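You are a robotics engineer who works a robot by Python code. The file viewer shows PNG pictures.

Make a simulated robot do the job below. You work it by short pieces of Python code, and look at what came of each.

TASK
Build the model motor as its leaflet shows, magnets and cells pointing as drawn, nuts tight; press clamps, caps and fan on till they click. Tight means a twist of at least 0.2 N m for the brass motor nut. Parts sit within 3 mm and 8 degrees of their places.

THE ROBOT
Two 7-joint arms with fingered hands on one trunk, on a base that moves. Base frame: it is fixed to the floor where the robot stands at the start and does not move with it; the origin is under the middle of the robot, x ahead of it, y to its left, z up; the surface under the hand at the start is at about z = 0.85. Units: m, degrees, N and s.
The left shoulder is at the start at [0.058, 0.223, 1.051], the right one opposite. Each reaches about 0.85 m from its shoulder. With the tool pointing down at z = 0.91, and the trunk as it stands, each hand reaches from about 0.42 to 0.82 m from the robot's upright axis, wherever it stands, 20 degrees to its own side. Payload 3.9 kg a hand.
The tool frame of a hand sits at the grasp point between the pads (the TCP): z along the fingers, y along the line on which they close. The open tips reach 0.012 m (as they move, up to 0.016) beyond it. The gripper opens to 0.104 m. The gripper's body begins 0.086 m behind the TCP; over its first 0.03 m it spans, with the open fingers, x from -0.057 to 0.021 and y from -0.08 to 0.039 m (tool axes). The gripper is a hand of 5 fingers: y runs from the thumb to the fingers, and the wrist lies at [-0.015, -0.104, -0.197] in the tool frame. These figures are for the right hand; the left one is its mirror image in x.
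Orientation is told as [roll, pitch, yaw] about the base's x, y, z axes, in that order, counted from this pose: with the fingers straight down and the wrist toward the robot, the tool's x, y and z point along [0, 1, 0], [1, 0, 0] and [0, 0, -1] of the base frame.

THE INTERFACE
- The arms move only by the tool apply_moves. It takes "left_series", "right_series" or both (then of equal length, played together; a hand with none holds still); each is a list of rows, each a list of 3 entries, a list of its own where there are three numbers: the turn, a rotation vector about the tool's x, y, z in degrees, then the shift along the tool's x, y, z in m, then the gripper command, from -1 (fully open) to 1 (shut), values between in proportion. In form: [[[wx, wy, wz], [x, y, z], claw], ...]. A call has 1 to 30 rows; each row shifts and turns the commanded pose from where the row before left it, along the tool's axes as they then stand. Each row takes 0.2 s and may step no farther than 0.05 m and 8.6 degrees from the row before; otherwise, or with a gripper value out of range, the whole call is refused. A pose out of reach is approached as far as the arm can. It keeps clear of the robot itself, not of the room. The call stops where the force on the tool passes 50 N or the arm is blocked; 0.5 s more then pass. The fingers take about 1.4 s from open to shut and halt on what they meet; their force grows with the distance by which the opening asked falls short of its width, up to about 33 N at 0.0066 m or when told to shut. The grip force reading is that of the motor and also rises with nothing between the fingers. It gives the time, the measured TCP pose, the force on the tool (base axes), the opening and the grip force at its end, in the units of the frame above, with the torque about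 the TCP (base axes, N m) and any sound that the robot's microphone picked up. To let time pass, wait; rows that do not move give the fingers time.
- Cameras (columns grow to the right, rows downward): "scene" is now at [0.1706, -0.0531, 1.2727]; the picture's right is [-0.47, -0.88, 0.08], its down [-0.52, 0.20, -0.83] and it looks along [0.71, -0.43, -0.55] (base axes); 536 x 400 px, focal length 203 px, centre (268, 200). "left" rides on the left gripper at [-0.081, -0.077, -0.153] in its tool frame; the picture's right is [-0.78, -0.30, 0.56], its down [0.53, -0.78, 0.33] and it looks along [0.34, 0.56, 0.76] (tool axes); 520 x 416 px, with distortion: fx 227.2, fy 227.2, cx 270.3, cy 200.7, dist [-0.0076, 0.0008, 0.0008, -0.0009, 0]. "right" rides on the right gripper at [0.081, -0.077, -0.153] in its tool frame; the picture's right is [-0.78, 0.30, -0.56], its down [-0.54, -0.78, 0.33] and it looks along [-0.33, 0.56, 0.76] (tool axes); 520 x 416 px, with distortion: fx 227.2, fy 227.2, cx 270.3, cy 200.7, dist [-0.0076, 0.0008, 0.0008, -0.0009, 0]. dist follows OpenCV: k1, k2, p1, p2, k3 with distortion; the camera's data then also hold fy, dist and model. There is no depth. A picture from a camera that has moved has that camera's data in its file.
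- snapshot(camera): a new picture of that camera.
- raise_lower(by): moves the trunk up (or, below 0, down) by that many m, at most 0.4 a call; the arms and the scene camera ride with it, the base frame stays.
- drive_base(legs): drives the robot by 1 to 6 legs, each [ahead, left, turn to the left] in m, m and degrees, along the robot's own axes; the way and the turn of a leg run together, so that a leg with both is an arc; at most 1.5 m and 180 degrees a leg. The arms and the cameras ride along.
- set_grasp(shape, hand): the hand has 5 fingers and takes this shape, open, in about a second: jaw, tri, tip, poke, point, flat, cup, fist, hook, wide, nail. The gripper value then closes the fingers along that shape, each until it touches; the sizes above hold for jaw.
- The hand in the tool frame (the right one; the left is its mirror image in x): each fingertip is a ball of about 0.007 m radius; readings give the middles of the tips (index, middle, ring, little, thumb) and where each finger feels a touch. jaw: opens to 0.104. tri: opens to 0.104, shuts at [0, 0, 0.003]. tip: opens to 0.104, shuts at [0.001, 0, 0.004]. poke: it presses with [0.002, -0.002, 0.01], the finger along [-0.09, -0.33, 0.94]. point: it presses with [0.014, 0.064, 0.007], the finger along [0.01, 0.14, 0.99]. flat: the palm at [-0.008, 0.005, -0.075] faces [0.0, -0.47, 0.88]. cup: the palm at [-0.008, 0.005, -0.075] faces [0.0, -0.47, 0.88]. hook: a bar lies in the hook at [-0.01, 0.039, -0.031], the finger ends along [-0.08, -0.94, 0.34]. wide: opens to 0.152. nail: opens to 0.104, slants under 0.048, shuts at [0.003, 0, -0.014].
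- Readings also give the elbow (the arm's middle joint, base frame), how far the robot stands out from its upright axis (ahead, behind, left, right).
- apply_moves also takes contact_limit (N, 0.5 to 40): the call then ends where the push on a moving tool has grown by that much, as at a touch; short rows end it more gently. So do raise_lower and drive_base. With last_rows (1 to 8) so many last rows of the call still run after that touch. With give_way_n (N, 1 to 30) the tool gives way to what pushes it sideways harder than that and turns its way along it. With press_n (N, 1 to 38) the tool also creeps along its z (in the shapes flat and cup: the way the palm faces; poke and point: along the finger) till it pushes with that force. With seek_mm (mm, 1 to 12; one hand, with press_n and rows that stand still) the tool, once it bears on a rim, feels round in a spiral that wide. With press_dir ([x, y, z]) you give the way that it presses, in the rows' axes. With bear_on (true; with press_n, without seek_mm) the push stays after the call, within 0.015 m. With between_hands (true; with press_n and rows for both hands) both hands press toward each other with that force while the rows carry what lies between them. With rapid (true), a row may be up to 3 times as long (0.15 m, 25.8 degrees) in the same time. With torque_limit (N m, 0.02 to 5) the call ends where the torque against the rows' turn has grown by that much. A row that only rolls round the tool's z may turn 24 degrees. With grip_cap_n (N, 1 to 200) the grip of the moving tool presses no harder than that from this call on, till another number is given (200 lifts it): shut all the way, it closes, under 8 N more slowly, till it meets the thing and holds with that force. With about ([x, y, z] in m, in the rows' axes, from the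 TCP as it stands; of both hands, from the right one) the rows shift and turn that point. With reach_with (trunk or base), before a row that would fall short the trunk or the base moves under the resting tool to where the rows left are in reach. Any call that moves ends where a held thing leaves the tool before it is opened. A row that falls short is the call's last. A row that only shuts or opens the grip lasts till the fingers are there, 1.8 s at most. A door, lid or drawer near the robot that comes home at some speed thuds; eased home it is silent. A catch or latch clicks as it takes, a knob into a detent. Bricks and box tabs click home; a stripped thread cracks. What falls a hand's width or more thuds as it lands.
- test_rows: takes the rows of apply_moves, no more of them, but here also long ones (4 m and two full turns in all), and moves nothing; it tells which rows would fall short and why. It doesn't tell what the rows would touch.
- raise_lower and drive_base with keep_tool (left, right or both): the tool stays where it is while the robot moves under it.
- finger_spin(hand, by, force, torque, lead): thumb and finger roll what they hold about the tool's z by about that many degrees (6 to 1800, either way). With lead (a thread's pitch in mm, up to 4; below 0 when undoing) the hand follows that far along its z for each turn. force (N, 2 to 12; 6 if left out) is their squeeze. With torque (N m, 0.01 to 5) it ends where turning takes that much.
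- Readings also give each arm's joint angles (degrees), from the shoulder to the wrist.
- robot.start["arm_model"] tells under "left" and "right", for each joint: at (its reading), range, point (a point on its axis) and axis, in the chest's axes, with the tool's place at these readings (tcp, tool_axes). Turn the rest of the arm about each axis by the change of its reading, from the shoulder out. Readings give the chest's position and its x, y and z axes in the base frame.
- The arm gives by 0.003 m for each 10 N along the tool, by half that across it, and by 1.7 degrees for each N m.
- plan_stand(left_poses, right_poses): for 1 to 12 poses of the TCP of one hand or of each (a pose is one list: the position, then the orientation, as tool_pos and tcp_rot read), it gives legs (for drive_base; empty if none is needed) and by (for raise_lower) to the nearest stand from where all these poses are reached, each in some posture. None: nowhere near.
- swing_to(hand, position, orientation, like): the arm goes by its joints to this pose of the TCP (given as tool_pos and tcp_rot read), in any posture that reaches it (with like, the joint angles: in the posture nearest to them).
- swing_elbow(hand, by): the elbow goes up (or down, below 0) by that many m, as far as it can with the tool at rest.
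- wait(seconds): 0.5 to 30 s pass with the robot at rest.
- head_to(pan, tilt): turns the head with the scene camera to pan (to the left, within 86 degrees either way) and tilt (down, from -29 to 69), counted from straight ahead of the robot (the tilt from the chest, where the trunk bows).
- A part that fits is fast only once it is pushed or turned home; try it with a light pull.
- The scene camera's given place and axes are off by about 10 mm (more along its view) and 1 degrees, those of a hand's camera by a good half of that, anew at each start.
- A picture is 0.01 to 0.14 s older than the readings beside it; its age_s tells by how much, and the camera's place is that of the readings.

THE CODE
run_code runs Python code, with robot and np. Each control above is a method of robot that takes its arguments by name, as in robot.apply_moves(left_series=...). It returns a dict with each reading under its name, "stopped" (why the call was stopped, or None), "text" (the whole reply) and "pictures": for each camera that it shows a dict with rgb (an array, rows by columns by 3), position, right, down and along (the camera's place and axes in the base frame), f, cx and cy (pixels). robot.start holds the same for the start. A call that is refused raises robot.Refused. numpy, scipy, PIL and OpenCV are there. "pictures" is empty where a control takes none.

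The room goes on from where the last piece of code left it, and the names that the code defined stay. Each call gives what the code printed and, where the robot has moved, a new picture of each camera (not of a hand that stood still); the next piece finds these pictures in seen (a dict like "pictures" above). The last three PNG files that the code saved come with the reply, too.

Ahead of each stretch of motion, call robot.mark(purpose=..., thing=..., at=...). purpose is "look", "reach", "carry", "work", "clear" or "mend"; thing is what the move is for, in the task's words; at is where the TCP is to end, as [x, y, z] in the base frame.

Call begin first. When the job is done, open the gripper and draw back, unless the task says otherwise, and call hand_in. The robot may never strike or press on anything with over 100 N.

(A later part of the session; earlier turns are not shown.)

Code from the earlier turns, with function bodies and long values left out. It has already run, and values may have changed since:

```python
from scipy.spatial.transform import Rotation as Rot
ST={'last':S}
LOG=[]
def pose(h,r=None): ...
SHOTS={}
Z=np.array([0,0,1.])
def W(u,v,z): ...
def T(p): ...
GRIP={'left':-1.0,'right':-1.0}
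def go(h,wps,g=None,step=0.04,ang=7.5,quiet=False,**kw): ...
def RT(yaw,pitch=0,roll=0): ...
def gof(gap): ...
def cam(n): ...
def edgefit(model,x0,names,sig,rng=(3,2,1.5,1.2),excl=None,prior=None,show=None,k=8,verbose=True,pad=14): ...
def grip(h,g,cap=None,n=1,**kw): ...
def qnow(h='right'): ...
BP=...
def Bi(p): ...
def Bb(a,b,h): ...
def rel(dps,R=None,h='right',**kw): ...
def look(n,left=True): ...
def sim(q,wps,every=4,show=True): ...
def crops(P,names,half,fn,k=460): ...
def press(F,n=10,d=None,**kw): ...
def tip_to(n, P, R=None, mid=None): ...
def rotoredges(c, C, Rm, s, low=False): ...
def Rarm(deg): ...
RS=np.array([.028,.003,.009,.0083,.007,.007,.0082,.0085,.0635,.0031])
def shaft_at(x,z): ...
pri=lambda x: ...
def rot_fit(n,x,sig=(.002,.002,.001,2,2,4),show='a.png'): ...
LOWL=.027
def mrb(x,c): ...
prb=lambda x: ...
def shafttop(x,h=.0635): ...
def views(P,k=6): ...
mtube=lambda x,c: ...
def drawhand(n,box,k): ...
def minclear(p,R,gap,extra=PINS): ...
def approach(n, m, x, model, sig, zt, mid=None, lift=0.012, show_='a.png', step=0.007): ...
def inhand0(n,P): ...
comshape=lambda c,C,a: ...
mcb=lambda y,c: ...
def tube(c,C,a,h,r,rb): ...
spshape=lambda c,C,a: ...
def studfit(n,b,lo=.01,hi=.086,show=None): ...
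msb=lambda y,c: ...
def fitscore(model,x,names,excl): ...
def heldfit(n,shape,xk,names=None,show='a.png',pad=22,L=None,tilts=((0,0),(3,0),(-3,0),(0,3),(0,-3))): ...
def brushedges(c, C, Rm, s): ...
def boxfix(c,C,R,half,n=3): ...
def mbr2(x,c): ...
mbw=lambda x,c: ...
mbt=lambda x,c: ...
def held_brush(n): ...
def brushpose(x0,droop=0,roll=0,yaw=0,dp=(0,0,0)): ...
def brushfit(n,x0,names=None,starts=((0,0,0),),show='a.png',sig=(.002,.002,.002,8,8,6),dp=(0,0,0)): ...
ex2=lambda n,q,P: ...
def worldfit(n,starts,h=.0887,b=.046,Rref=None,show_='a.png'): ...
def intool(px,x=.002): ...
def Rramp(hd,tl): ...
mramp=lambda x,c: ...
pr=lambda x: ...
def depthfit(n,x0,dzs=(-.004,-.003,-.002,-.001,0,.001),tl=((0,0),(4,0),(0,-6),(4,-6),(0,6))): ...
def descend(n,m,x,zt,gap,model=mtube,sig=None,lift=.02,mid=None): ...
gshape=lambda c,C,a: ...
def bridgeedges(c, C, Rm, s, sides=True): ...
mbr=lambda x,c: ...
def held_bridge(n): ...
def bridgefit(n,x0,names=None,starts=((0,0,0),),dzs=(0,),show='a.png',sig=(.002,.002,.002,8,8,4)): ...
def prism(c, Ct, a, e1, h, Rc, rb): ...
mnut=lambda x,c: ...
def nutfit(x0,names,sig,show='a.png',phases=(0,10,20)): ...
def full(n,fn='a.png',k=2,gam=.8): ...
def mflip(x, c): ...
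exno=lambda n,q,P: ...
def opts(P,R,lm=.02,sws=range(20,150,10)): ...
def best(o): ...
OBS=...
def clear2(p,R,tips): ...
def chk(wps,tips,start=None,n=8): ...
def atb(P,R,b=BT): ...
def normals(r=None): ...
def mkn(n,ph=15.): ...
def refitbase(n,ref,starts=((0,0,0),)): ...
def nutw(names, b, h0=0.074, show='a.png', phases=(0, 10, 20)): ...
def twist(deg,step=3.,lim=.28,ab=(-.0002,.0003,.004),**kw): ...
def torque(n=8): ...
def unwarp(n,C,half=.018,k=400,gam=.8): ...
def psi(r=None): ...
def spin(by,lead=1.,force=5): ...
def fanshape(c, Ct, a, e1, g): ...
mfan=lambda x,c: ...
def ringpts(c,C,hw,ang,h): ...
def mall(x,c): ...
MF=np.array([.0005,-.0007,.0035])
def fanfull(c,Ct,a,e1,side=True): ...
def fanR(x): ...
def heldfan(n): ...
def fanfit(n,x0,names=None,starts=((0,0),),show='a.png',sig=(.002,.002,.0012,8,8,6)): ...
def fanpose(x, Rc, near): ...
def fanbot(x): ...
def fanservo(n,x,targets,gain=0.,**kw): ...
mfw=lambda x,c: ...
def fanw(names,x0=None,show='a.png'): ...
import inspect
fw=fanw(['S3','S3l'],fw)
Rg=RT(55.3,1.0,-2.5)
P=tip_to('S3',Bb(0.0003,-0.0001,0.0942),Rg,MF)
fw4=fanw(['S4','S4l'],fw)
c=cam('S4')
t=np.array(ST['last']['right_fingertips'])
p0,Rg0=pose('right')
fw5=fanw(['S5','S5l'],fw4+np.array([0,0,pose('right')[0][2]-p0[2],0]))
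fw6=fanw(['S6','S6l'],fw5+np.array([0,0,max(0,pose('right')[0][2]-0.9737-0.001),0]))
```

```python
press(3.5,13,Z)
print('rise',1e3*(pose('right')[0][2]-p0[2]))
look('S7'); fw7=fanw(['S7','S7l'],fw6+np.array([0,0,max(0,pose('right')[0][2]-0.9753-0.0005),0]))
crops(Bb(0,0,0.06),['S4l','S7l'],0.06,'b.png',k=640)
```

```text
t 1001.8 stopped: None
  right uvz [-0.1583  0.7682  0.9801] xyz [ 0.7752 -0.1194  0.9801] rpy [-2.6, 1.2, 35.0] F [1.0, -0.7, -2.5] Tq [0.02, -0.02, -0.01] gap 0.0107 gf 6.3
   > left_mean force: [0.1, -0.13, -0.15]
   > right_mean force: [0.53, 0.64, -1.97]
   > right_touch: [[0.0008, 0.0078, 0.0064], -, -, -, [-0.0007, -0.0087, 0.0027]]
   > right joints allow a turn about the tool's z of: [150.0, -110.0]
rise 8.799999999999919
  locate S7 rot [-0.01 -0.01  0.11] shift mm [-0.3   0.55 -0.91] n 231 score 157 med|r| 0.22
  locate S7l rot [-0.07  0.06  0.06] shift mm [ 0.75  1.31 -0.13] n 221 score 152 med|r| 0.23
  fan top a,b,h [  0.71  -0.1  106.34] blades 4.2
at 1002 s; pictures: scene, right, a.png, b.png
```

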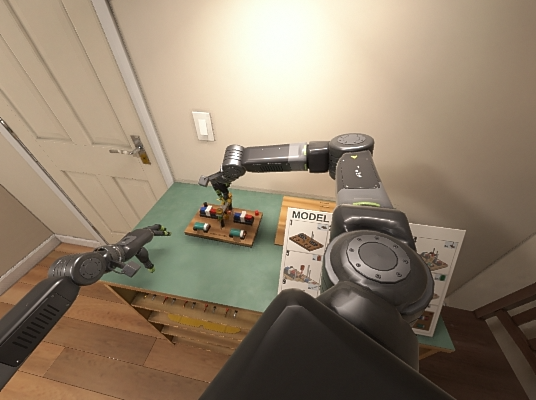

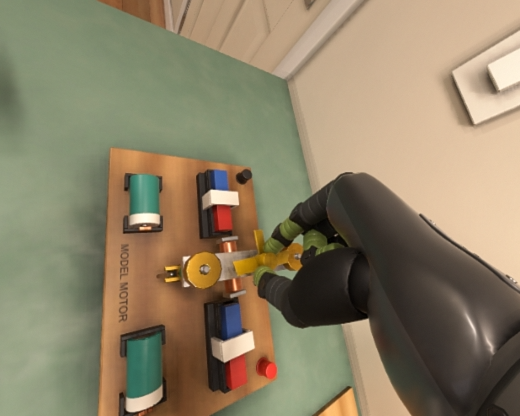

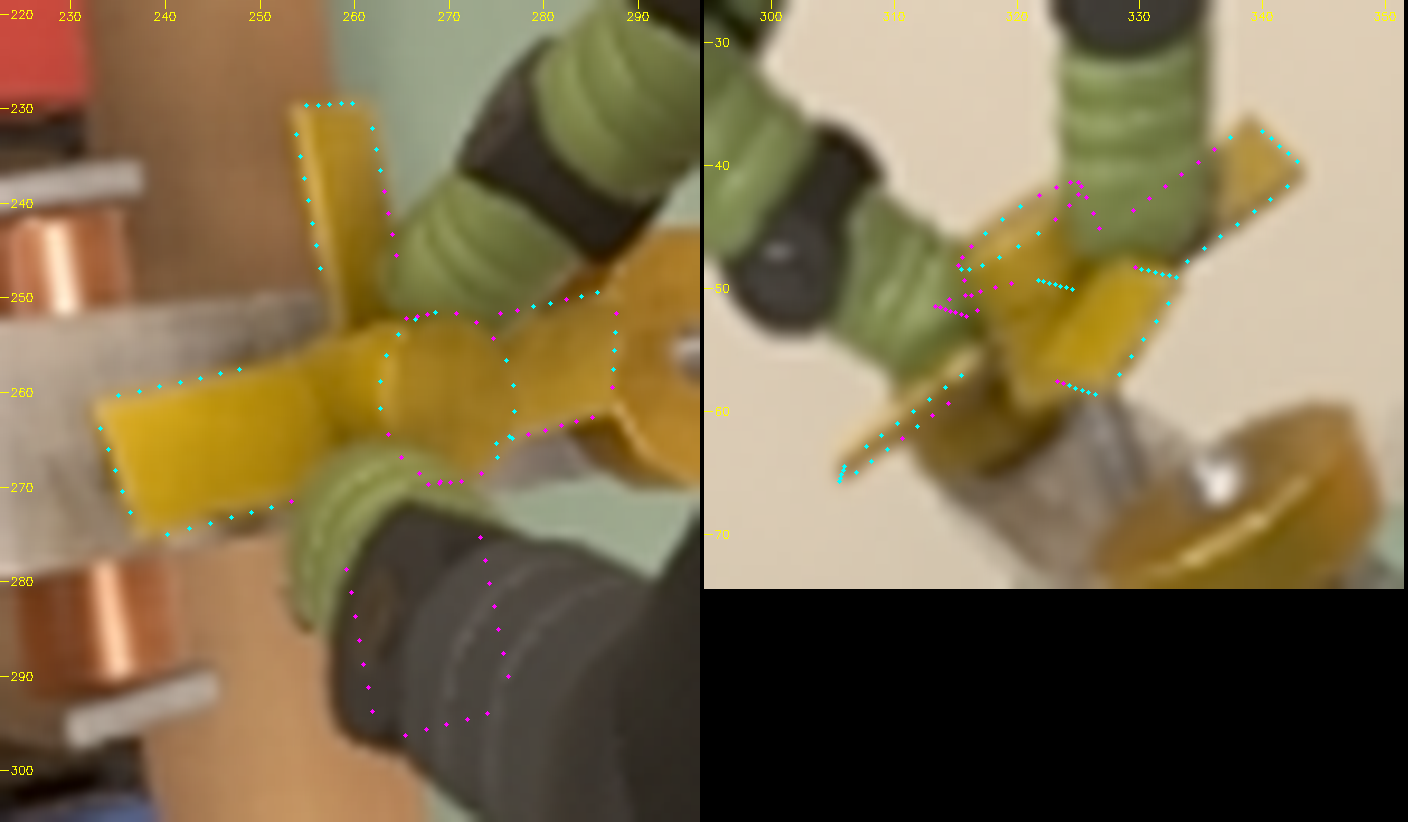

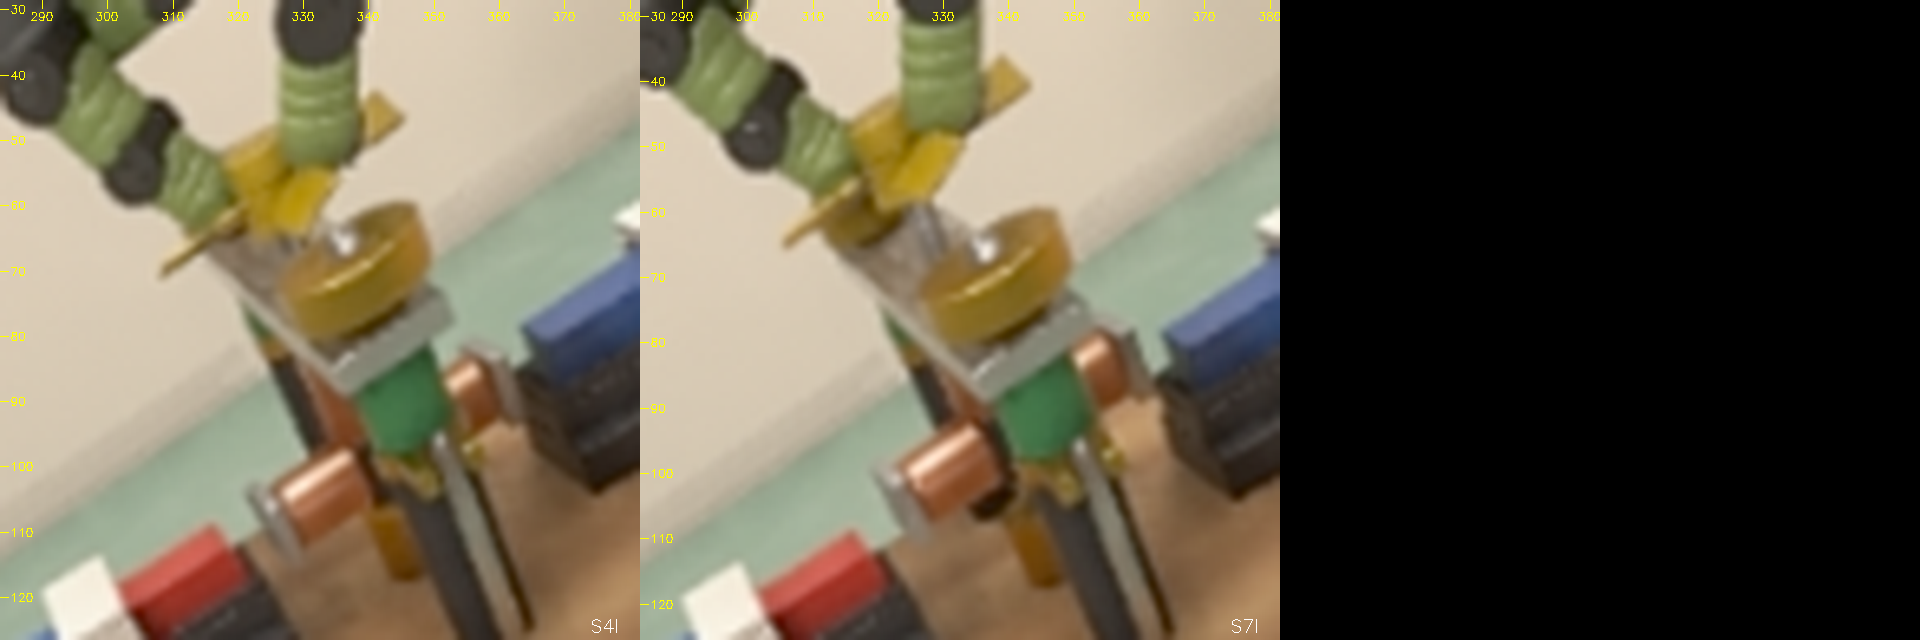

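```python
for i,r in enumerate(LOG):
    hs=[l for l in r['text'].split('\n') if 'heard' in l]
    mf=r.get('right_mean force')
    if any('pop' in h for h in hs) or (mf is not None and mf[2]<-1.6) or r['right_ft_force'][2]<-2.2:
        print(i,r['clock'],T(np.array(r['right_tool_pos'])).round(4),'F',r['right_ft_force'],'mean',mf,'gap',r['right_finger_gap'],'gf',r['right_gripper_force'],hs)
```

```text
49 115.8 [-0.088   0.7736  0.9089] F [0.0, 0.2, -0.1] mean [0.12, 0.09, -1.4] gap 0.0281 gf 15.1 ['heard: pop']
53 122.5 [-0.0898  0.775   0.9064] F [-0.9, 1.1, -4.4] mean [0.18, 1.37, -4.49] gap 0.0249 gf 25.4 []
66 149.6 [-0.2342  0.7733  0.9052] F [-0.5, 0.3, -3.4] mean [-0.57, 1.24, -4.44] gap 0.0245 gf 21.7 []
79 177.5 [-0.2814  0.8124  0.8857] F [2.0, 1.6, 5.6] mean [-3.64, -0.28, 5.38] gap 0.0355 gf 0.1 ['heard: pop']
98 205.1 [-0.2785  0.8194  0.8952] F [-0.2, -0.1, -0.2] mean [0.16, 0.42, -0.66] gap 0.0084 gf 7.2 ['heard: pop']
121 244.2 [-0.2781  0.8193  0.8901] F [1.8, -0.6, -4.1] mean [0.2, -0.44, -2.25] gap 0.0109 gf 5.7 []
131 259.3 [-0.2332  0.7729  0.9062] F [0.7, 3.6, -4.3] mean [0.91, 2.74, -3.86] gap 0.025 gf 22.1 []
157 310.5 [-0.0481  0.8204  0.8885] F [-0.3, -3.0, -3.4] mean [-0.6, -1.81, -3.21] gap 0.0095 gf 5.7 []
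434 1001.8 [-0.1583  0.7682  0.9801] F [1.0, -0.7, -2.5] mean [0.53, 0.64, -1.97] gap 0.0107 gf 6.3 []
at 1002 s; pictures: none, as the robot has not moved
```

```python
press(4.2,9,Z)
print('rise',1e3*(pose('right')[0][2]-p0[2]))
look('S8'); fw8=fanw(['S8','S8l'],fw7+np.array([0,0,max(0,pose('right')[0][2]-0.9801-0.0005),0]))
crops(Bb(0,0,0.06),['S7l','S8l'],0.06,'b.png',k=640)
```

```text
t 1003.8 stopped: None
  right uvz [-0.1585  0.7687  0.9805] xyz [ 0.7757 -0.1194  0.9805] rpy [-2.6, 1.2, 35.0] F [0.2, -0.5, -3.6] Tq [0.0, 0.0, 0.0] gap 0.0106 gf 6.3
   > left_mean force: [-0.15, -0.07, 0.08]
   > right_mean force: [0.27, 0.4, -4.17]
   > right_touch: [[0.0013, 0.0078, 0.0067], -, -, -, [0.0, -0.0083, 0.003]]
   > right joints allow a turn about the tool's z of: [150.0, -110.0]
rise 9.199999999999985
  locate S8 rot [-0.01  0.01  0.11] shift mm [-0.4   0.5  -0.75] n 236 score 152 med|r| 0.25
  locate S8l rot [-0.06  0.07  0.06] shift mm [ 0.49  1.31 -0.23] n 230 score 157 med|r| 0.23
  fan top a,b,h [  0.5    0.14 106.46] blades 4.8
at 1004 s; pictures: scene, a.png, b.png
```

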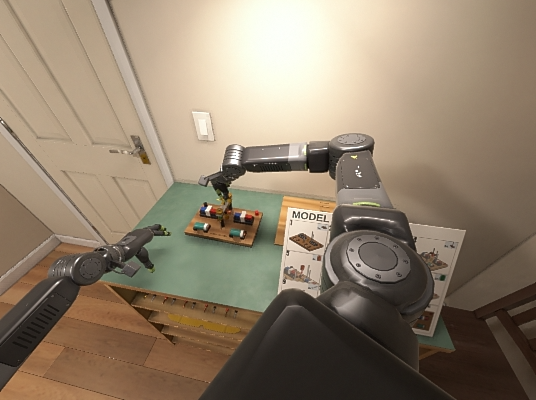

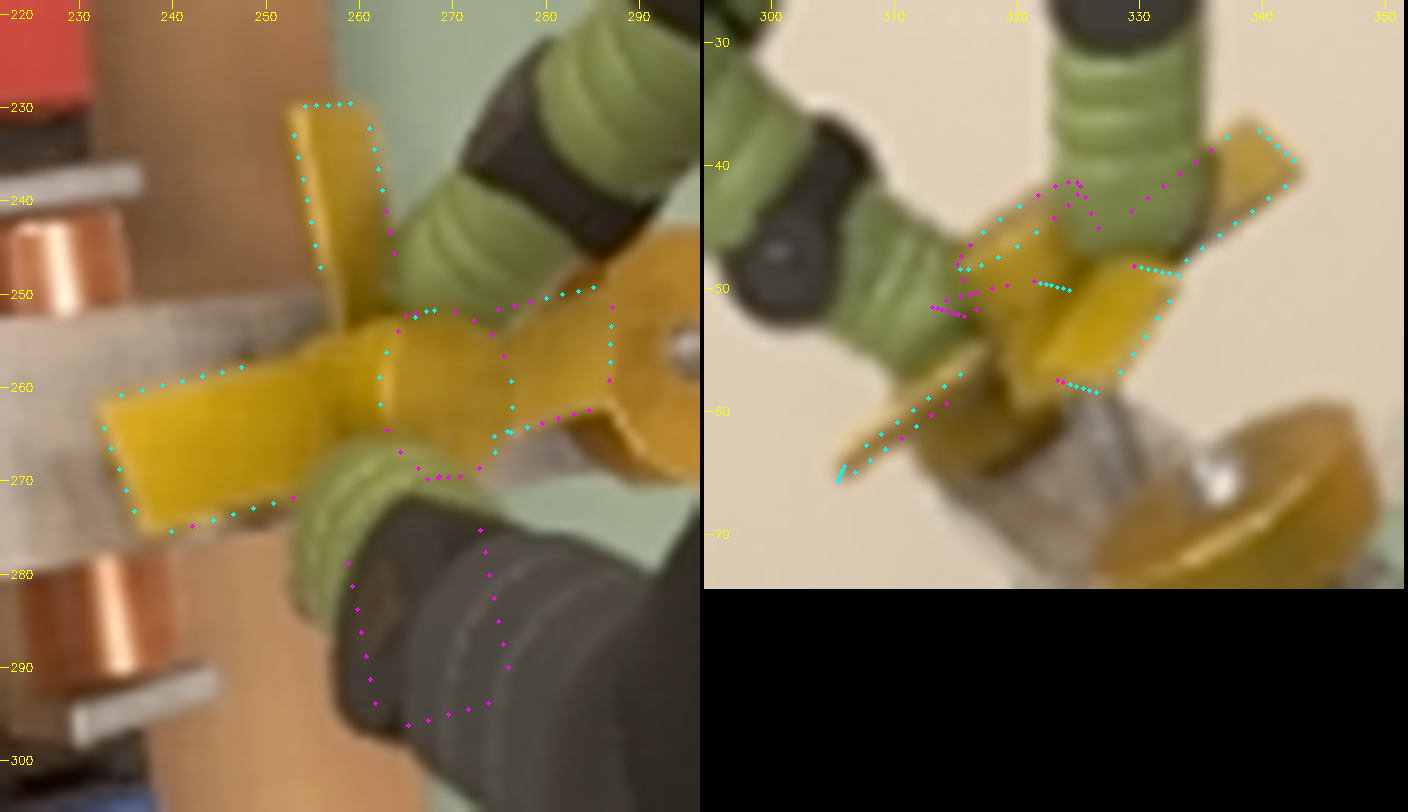

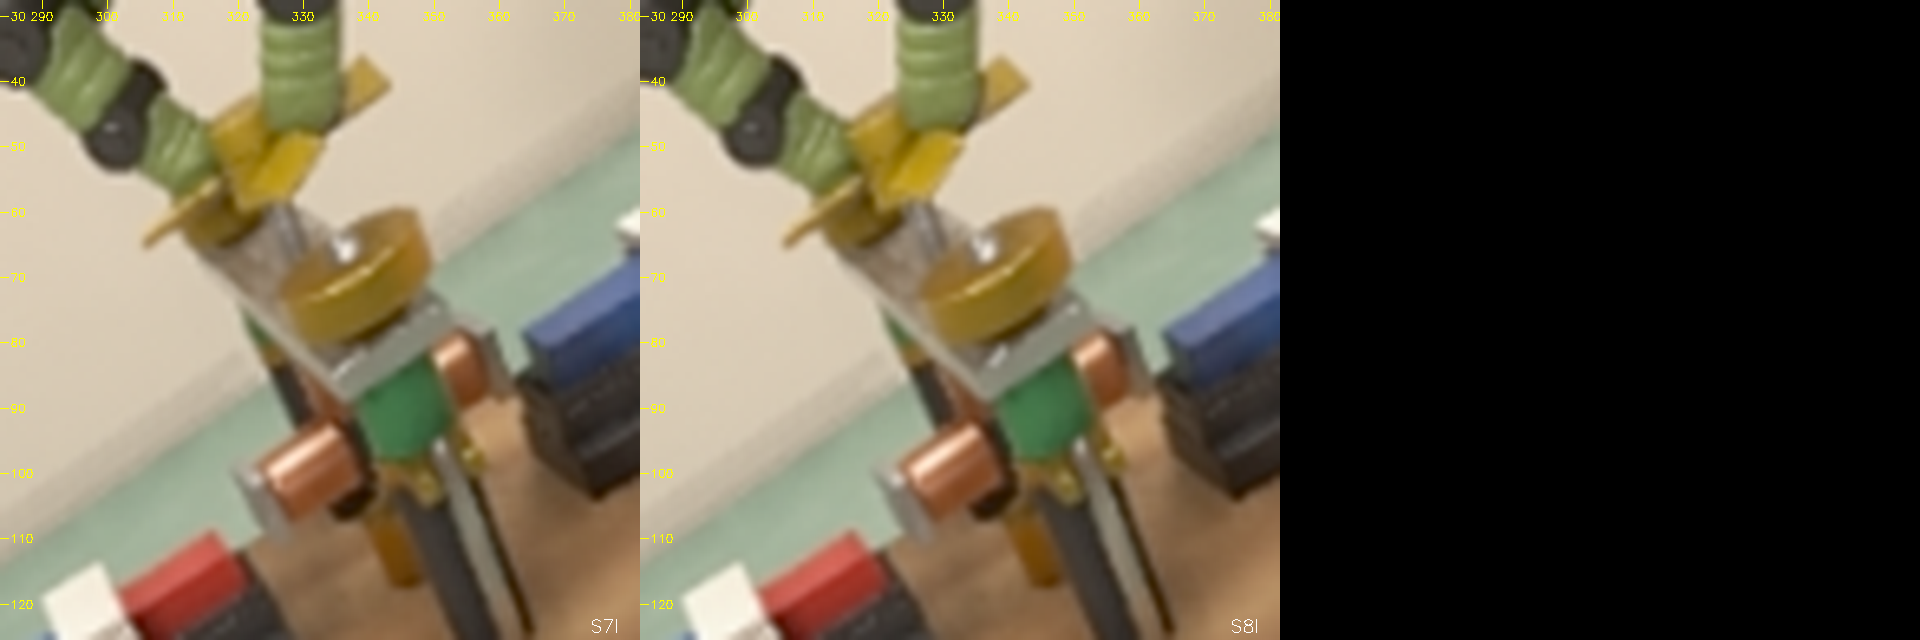

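```python
p,R=pose('right'); ax=Bb(0,0,0.1)
Rz=Rot.from_euler('z',-4.0,degrees=True).as_matrix()
c=cam('S8'); off=c['p']-ax; off[2]=0
Pd=p+(Rz@off-off)-Z*0.0105
robot.mark(purpose='carry',thing='rotor with fan (let it back down into its bearing)',at=Pd.tolist())
go('right',[(Pd,Rz@R)],step=0.002,ang=1.0)
print('rise',1e3*(pose('right')[0][2]-p0[2]))
look('S9'); fw9=fanw(['S9','S9l'],fw)
crops(Bb(0,0,0.06),['S3l','S9l'],0.06,'b.png',k=640)
import types
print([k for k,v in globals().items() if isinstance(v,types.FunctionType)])
```

```text
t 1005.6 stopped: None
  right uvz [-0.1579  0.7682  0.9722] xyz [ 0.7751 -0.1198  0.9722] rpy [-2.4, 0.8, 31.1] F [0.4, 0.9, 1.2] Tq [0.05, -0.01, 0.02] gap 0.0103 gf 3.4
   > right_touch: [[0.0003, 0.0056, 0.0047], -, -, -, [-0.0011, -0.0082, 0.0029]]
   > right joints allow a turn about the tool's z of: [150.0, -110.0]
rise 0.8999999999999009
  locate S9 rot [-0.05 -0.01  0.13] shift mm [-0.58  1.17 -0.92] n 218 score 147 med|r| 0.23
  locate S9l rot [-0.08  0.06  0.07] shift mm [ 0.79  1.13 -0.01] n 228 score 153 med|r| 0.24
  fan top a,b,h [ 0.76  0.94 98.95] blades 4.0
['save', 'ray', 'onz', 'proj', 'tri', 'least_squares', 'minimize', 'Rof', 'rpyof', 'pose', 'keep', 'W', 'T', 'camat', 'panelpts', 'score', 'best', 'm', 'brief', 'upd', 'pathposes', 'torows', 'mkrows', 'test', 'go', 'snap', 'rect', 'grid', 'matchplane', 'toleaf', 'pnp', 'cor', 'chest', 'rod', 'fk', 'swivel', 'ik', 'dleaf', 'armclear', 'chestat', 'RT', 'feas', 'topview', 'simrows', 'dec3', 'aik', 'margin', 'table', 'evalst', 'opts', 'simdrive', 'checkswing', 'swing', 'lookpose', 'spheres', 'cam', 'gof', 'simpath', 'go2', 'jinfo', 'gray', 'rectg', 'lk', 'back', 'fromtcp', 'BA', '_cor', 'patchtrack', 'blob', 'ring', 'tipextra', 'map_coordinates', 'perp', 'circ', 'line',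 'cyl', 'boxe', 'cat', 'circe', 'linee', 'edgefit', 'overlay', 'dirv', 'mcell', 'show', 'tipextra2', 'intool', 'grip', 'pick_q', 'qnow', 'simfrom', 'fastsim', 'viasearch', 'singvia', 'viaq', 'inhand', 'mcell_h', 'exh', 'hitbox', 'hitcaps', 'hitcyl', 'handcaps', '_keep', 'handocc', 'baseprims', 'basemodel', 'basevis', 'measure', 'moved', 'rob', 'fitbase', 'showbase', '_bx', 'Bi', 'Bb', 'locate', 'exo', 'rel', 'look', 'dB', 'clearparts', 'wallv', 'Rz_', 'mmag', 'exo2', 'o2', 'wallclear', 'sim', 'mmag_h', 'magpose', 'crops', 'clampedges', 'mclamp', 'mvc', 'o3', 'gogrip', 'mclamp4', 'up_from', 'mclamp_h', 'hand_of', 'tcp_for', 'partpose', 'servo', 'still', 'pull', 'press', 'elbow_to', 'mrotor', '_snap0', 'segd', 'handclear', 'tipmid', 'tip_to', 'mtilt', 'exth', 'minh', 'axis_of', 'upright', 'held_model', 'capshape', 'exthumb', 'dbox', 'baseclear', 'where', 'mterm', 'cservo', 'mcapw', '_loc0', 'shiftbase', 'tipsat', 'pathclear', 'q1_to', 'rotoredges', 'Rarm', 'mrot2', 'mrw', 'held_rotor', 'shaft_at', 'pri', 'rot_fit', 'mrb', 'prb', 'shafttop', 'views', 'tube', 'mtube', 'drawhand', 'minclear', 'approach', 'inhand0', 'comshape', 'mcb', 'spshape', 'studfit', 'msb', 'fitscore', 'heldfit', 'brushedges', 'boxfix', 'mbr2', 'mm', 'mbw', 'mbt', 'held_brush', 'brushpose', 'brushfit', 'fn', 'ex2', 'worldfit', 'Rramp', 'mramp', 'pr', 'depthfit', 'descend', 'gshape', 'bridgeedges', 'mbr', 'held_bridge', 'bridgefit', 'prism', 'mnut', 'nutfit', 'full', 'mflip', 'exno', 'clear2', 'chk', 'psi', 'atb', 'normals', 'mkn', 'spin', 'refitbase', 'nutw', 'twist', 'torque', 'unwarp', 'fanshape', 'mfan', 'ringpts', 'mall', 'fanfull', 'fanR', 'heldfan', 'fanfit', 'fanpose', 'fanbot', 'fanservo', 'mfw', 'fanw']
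at 1006 s; pictures: scene, right, a.png, b.png
```

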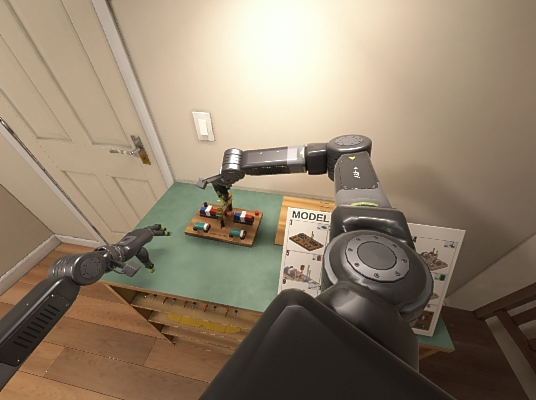

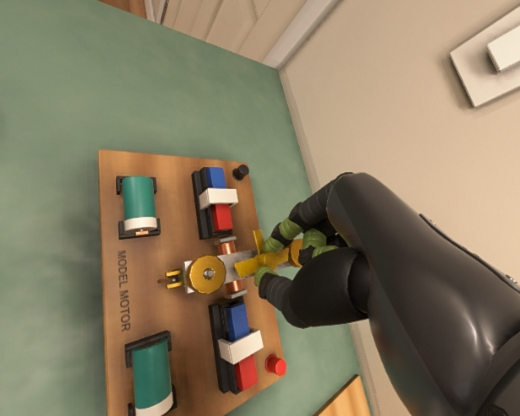

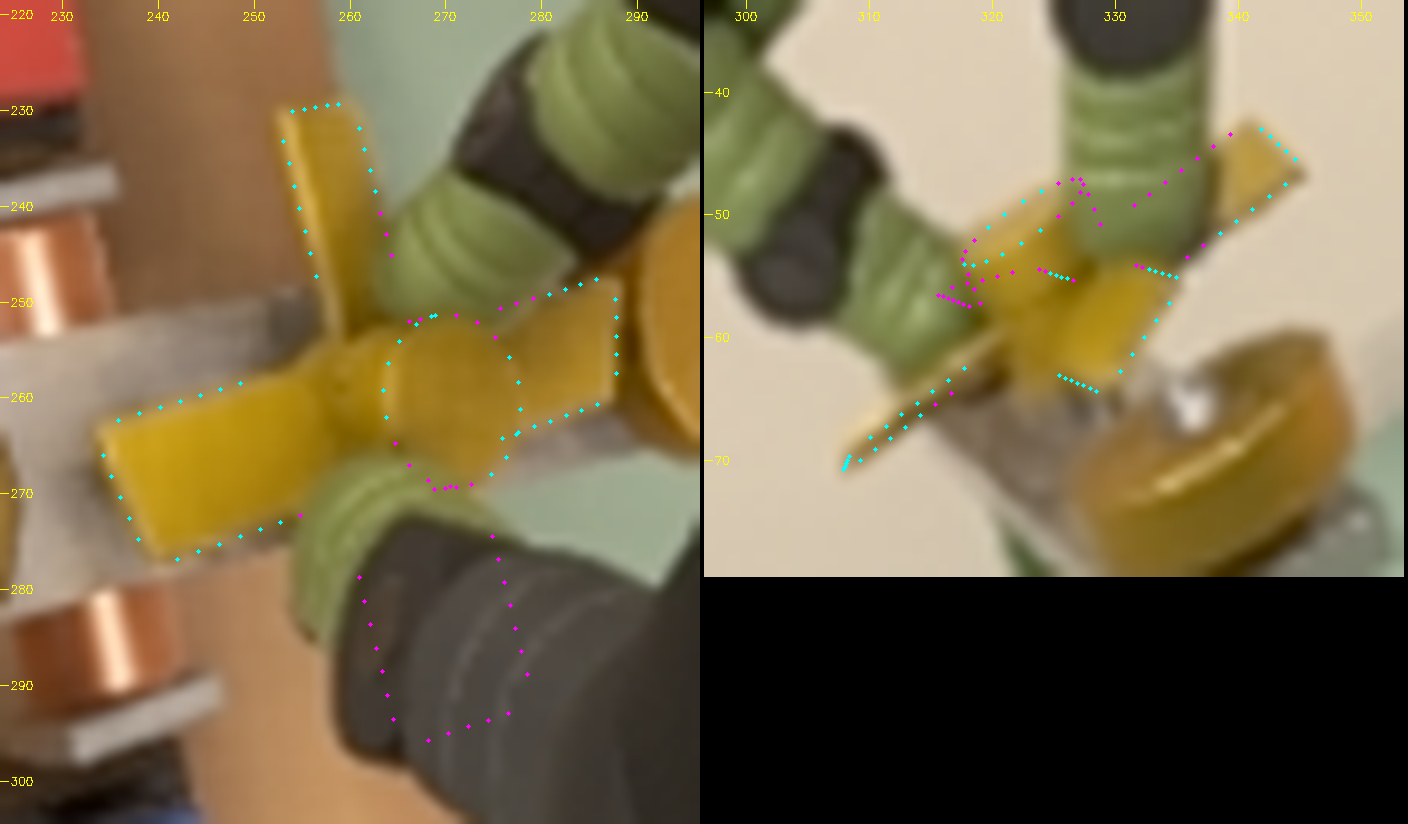

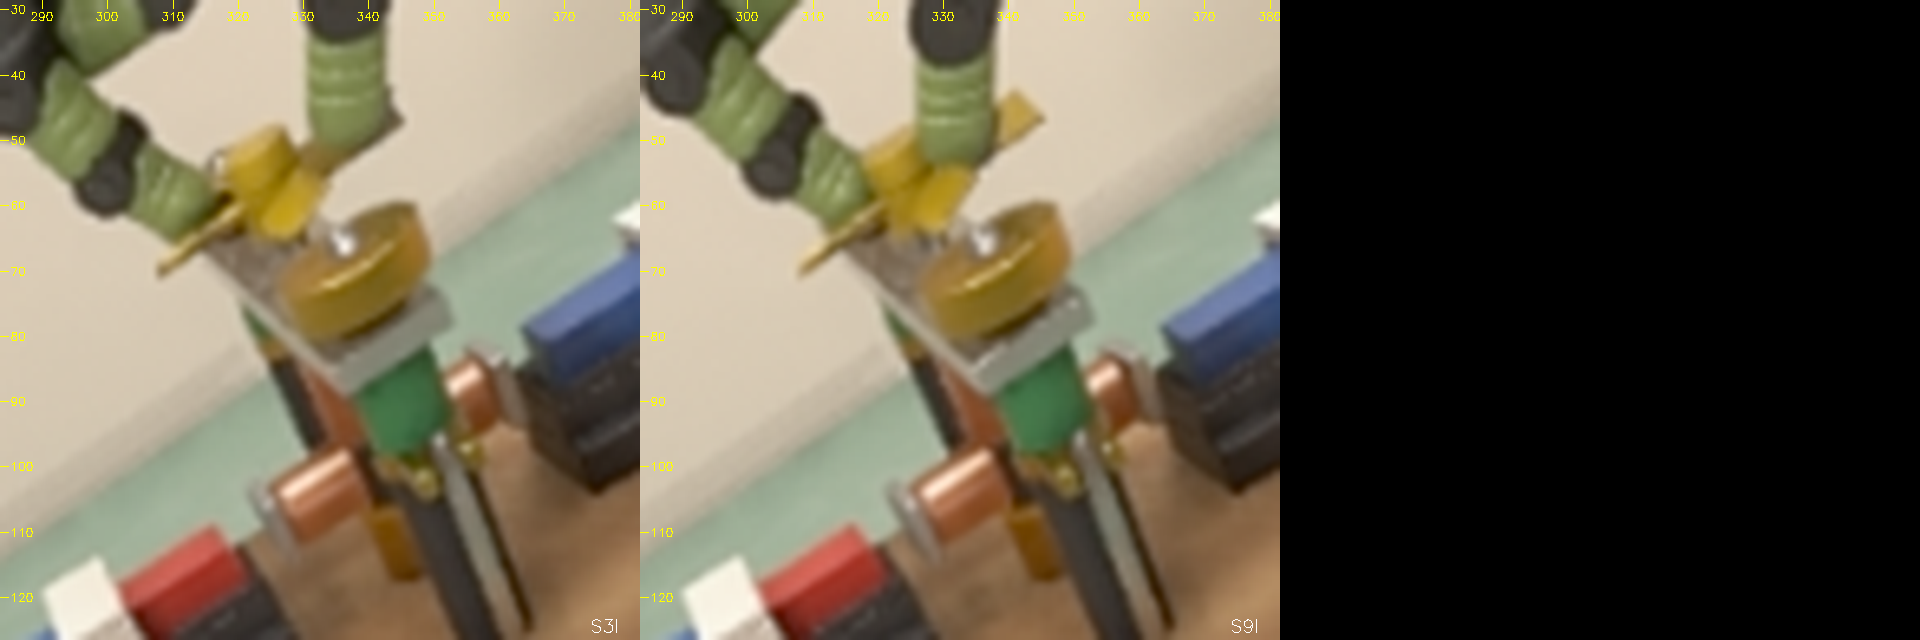

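```python
print(RS, LOWL)
cands=[(k,v) for k,v in globals().items() if isinstance(v,np.ndarray) and v.shape==(6,) and abs(v[0])<.003 and abs(v[1])<.003 and .02<v[2]<.05]
print(cands[:6])
def mrr(x,c):
    P,Tn,vis=rotoredges(c,Bb(*x[:3]),Rarm(BP['ang']+x[3]),RS)
    a=np.array([Bi(p) for p in P]); 
    return P,Tn,vis&(np.abs(a[:,0])>0.017)
for nm in (['S3','S3l'],['S9','S9l']):
    xr=edgefit(mrr,[0,0,0.031,1],nm,[.001,.001,.003,6],show='a.png',pad=10)
    print(nm,(1e3*xr[:3]).round(1),xr[3].round(1))
```

```text
[0.028  0.003  0.009  0.0083 0.007  0.007  0.0082 0.0085 0.0635 0.0031] 0.027
[]
fit [ 0.0004 -0.0004  0.0286 -0.3929] +- [0.0002 0.0003 0.0004 0.5091] n [52, 49]
['S3', 'S3l'] [ 0.4 -0.4 28.6] -0.4
fit [-0.     -0.0001  0.0285  2.791 ] +- [0.0002 0.0003 0.0004 0.4663] n [51, 53]
['S9', 'S9l'] [-0.  -0.1 28.5] 2.8
at 1006 s; pictures: a.png
```

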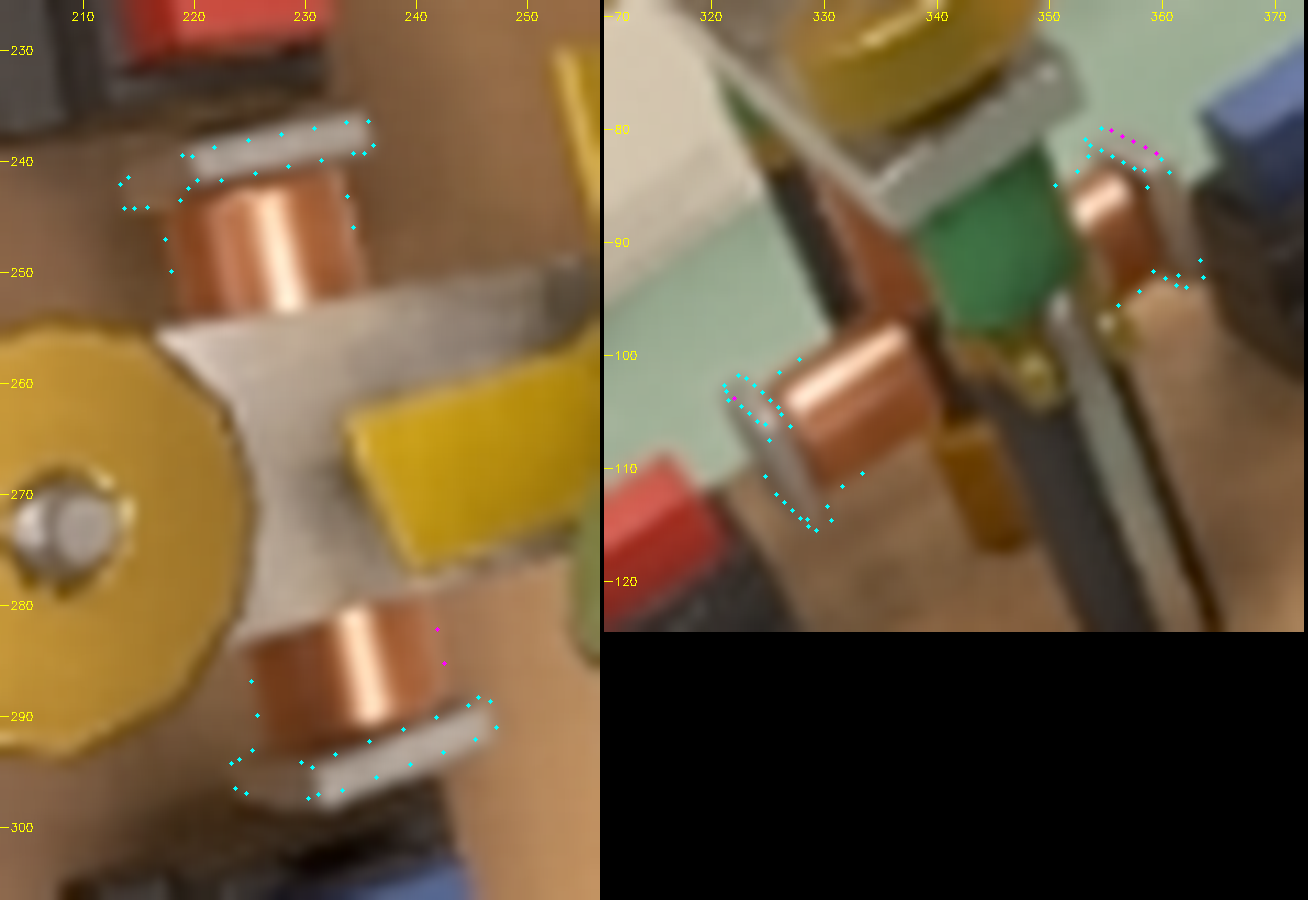

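```python
p,R=pose('right')
robot.mark(purpose='clear',thing='fan',at=(p+Z*0.035).tolist())
grip('right',gof(0.023))
rel([Z*0.008,Z*0.018,Z*0.035])
look('S10'); fwA=fanw(['S10','S10l'],fw9)
xr=edgefit(mrr,[0,0,0.0286,2],['S10','S10l'],[.001,.001,.003,6],pad=10); print((1e3*xr[:3]).round(1),xr[3].round(1))
crops(Bb(0,0,0.06),['S2l','S10l','S10'],0.06,'b.png',k=640)
```

```text
t 1007.2 stopped: None
  right uvz [-0.157   0.7685  0.9713] xyz [ 0.775  -0.1207  0.9713] rpy [-2.7, 0.8, 31.1] F [-0.5, -0.7, -1.0] Tq [0.01, -0.02, 0.05] gap 0.0247 gf 0.1
   > left_mean force: [-0.15, -0.13, -0.17]
   > right_mean force: [0.3, 0.66, 0.42]
   > right joints allow a turn about the tool's z of: [150.0, -110.0]
  tips [[-0.0002, 0.0193, 0.0041], [-0.0086, -0.0041, -0.0488], [-0.0251, -0.0056, -0.0581], [-0.0359, -0.0091, -0.0628], [-0.0002, -0.0194, 0.0035]]
t 1008.1 stopped: None
  right uvz [-0.1574  0.7697  1.0053] xyz [ 0.7763 -0.1208  1.0053] rpy [-2.4, 1.0, 31.1] F [-0.3, -0.3, 0.0] Tq [-0.02, -0.01, 0.01] gap 0.0247 gf 0.1
   > right joints allow a turn about the tool's z of: [150.0, -120.0]
  locate S10 rot [-0.04  0.01  0.09] shift mm [-0.69  0.12  0.53] n 236 score 159 med|r| 0.23
  locate S10l rot [-0.07  0.05  0.07] shift mm [ 0.54  1.09 -0.07] n 229 score 155 med|r| 0.24
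  fan top a,b,h [-0.3   0.44 99.  ] blades 4.2
fit [-0.0005 -0.0005  0.0285  2.8336] +- [0.0002 0.0003 0.0004 0.5226] n [49, 49]
[-0.5 -0.5 28.5] 2.8
at 1008 s; pictures: scene, right, a.png, b.png
```

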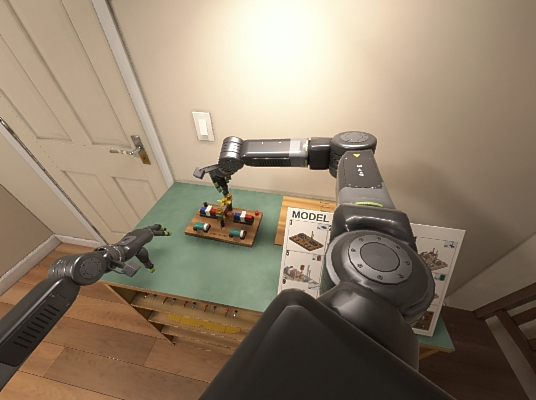

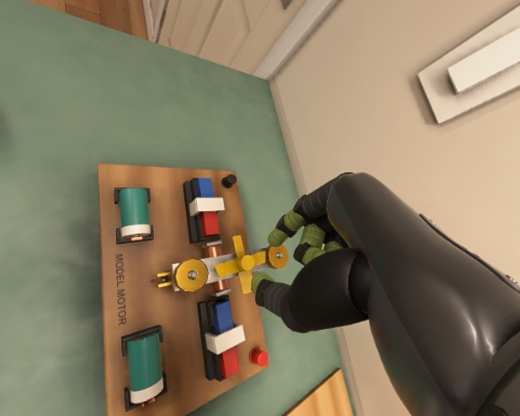

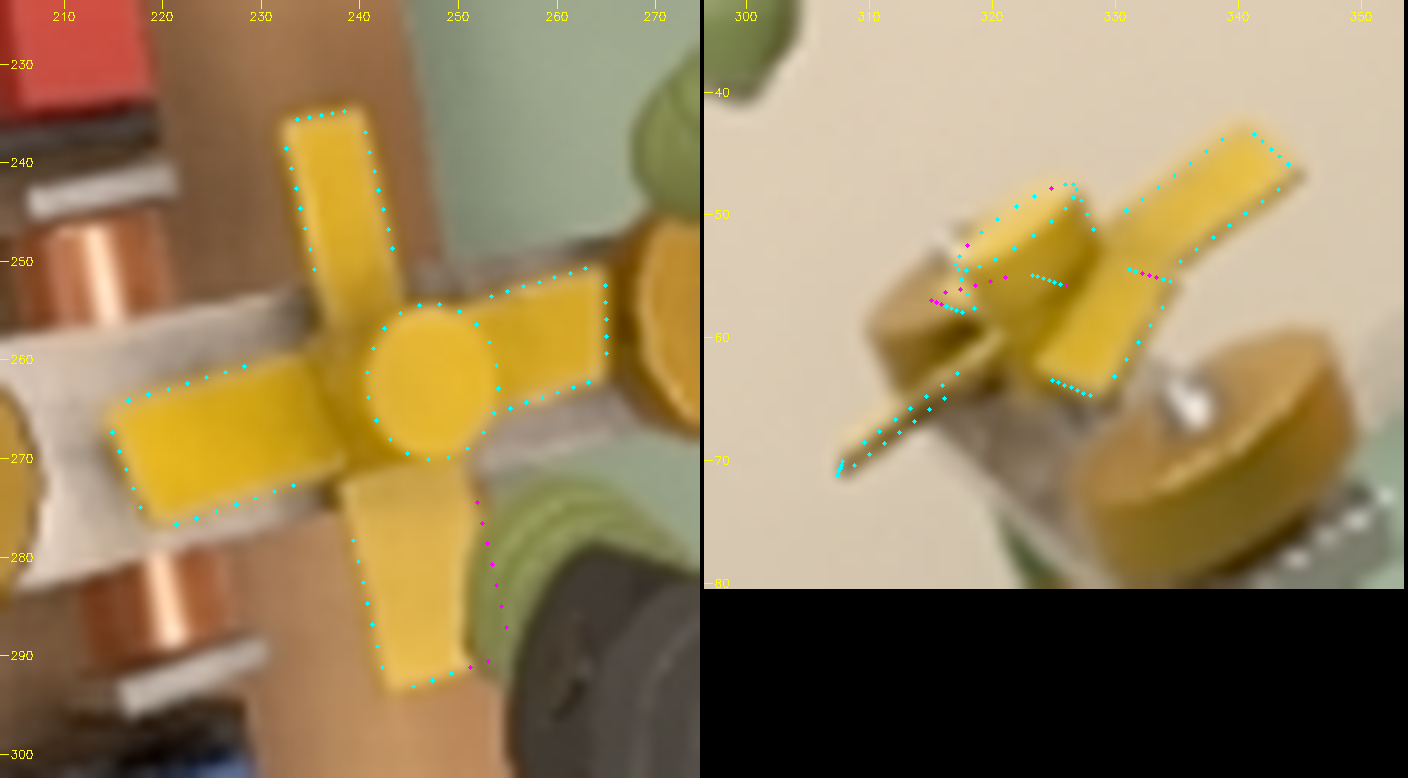

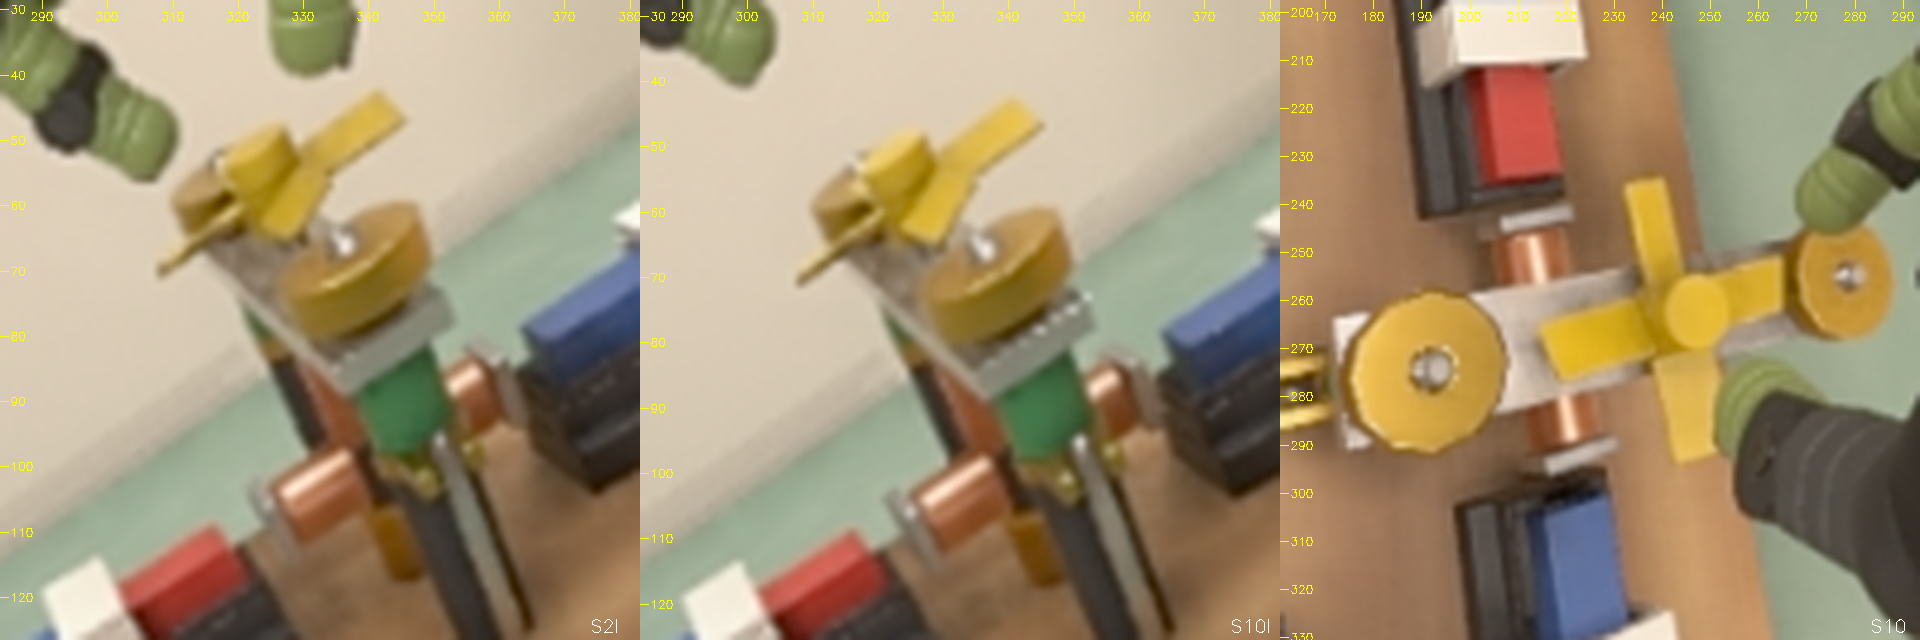

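```python
print([(k,SHOTS[k]['cam']) for k in SHOTS if k[0] in 'LHP' or k.startswith('s')][:60])
print(OBS)
for yaw,u,v,z in [(51,-0.06,0.66,1.05),(45,-0.05,0.68,1.04),(60,-0.06,0.70,1.04),(30,-0.08,0.64,1.05)]:
    p,R=pose('right')
    wps=[(p+Z*0.02+(W(u,v,z)-p)*0.1,R),(W(u,v,z),RT(yaw,0,0))]
    print(yaw,u,v,z); sim(qnow('right') if 'h' in inspect.signature(qnow).parameters else qnow(),wps,show=False)
import os; print(sorted(os.listdir('.'))[:100])
```

```text
[('s_scene', 'scene'), ('s_left', 'left'), ('s_right', 'right'), ('L1', 'right'), ('L2', 'right'), ('L3', 'right'), ('H1', 'right'), ('H1l', 'left'), ('H1s', 'scene'), ('P1', 'right'), ('P2', 'right'), ('P2l', 'left'), ('P2s', 'scene'), ('P3', 'right'), ('P3s', 'scene')]
{'base': ((-0.298, 0.675, 0.84), (-0.028, 0.836, 0.873)), 'board': ((0.05, 0.693, 0.84), (0.5, 0.972, 0.858)), 'redcap': ((-0.057, 0.813, 0.87), (-0.041, 0.829, 0.891)), 'magR': ((-0.13, 0.757, 0.87), (-0.047, 0.793, 0.912)), 'cellR': ((-0.125, 0.685, 0.87), (-0.055, 0.715, 0.899)), 'frame': ((-0.18, 0.7, 0.87), (-0.147, 0.845, 0.966)), 'wall': ((-1, 1.003, 0), (1, 2, 2)), 'peg0': ((0.09, 0.723, 0.85), (0.096, 0.729, 0.869)), 'peg1': ((0.089, 0.775, 0.85), (0.095, 0.781, 0.869)), 'peg2': ((0.13899999999999998, 0.723, 0.85), (0.145, 0.729, 0.869)), 'peg3': ((0.13799999999999998, 0.775, 0.85), (0.144, 0.781, 0.869))}
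51 -0.06 0.66 1.05
   err 0.0001 min leaf 73 wall 179 margin 14 end [ 87  88 -90 130  56 -67  61] sw 89
45 -0.05 0.68 1.04
   err 0.0001 min leaf 64 wall 178 margin 15 end [ 86  89 -91 129  54 -68  65] sw 87
60 -0.06 0.7 1.04
   err 0.0001 min leaf 78 wall 177 margin 23 end [ 86  91 -90 121  64 -56  41] sw 87
30 -0.08 0.64 1.05
   err 0.0000 min leaf 80 wall 180 margin 13 end [ 87  76 -90 131  51 -88  89] sw 89
['.link', '.mark', '.new', '.shown', 'a.png', 'b.png', 'c.png', 'now.json', 'pics', 'printed.txt']
at 1008 s; pictures: none, as the robot has not moved
```

```python
s=robot.snapshot(camera='scene')
print(s['text'][:900])
print(T(pose('right')[0]), GRIP)
full('L1','a.png',k=2.5); full('L2','b.png',k=2.5); full('L3','c.png',k=2.5)
```

```text
taken
[-0.1574  0.7697  1.0053] {'left': -1.0, 'right': 0.5576923076923077}
at 1008 s; pictures: a.png, b.png, c.png
```

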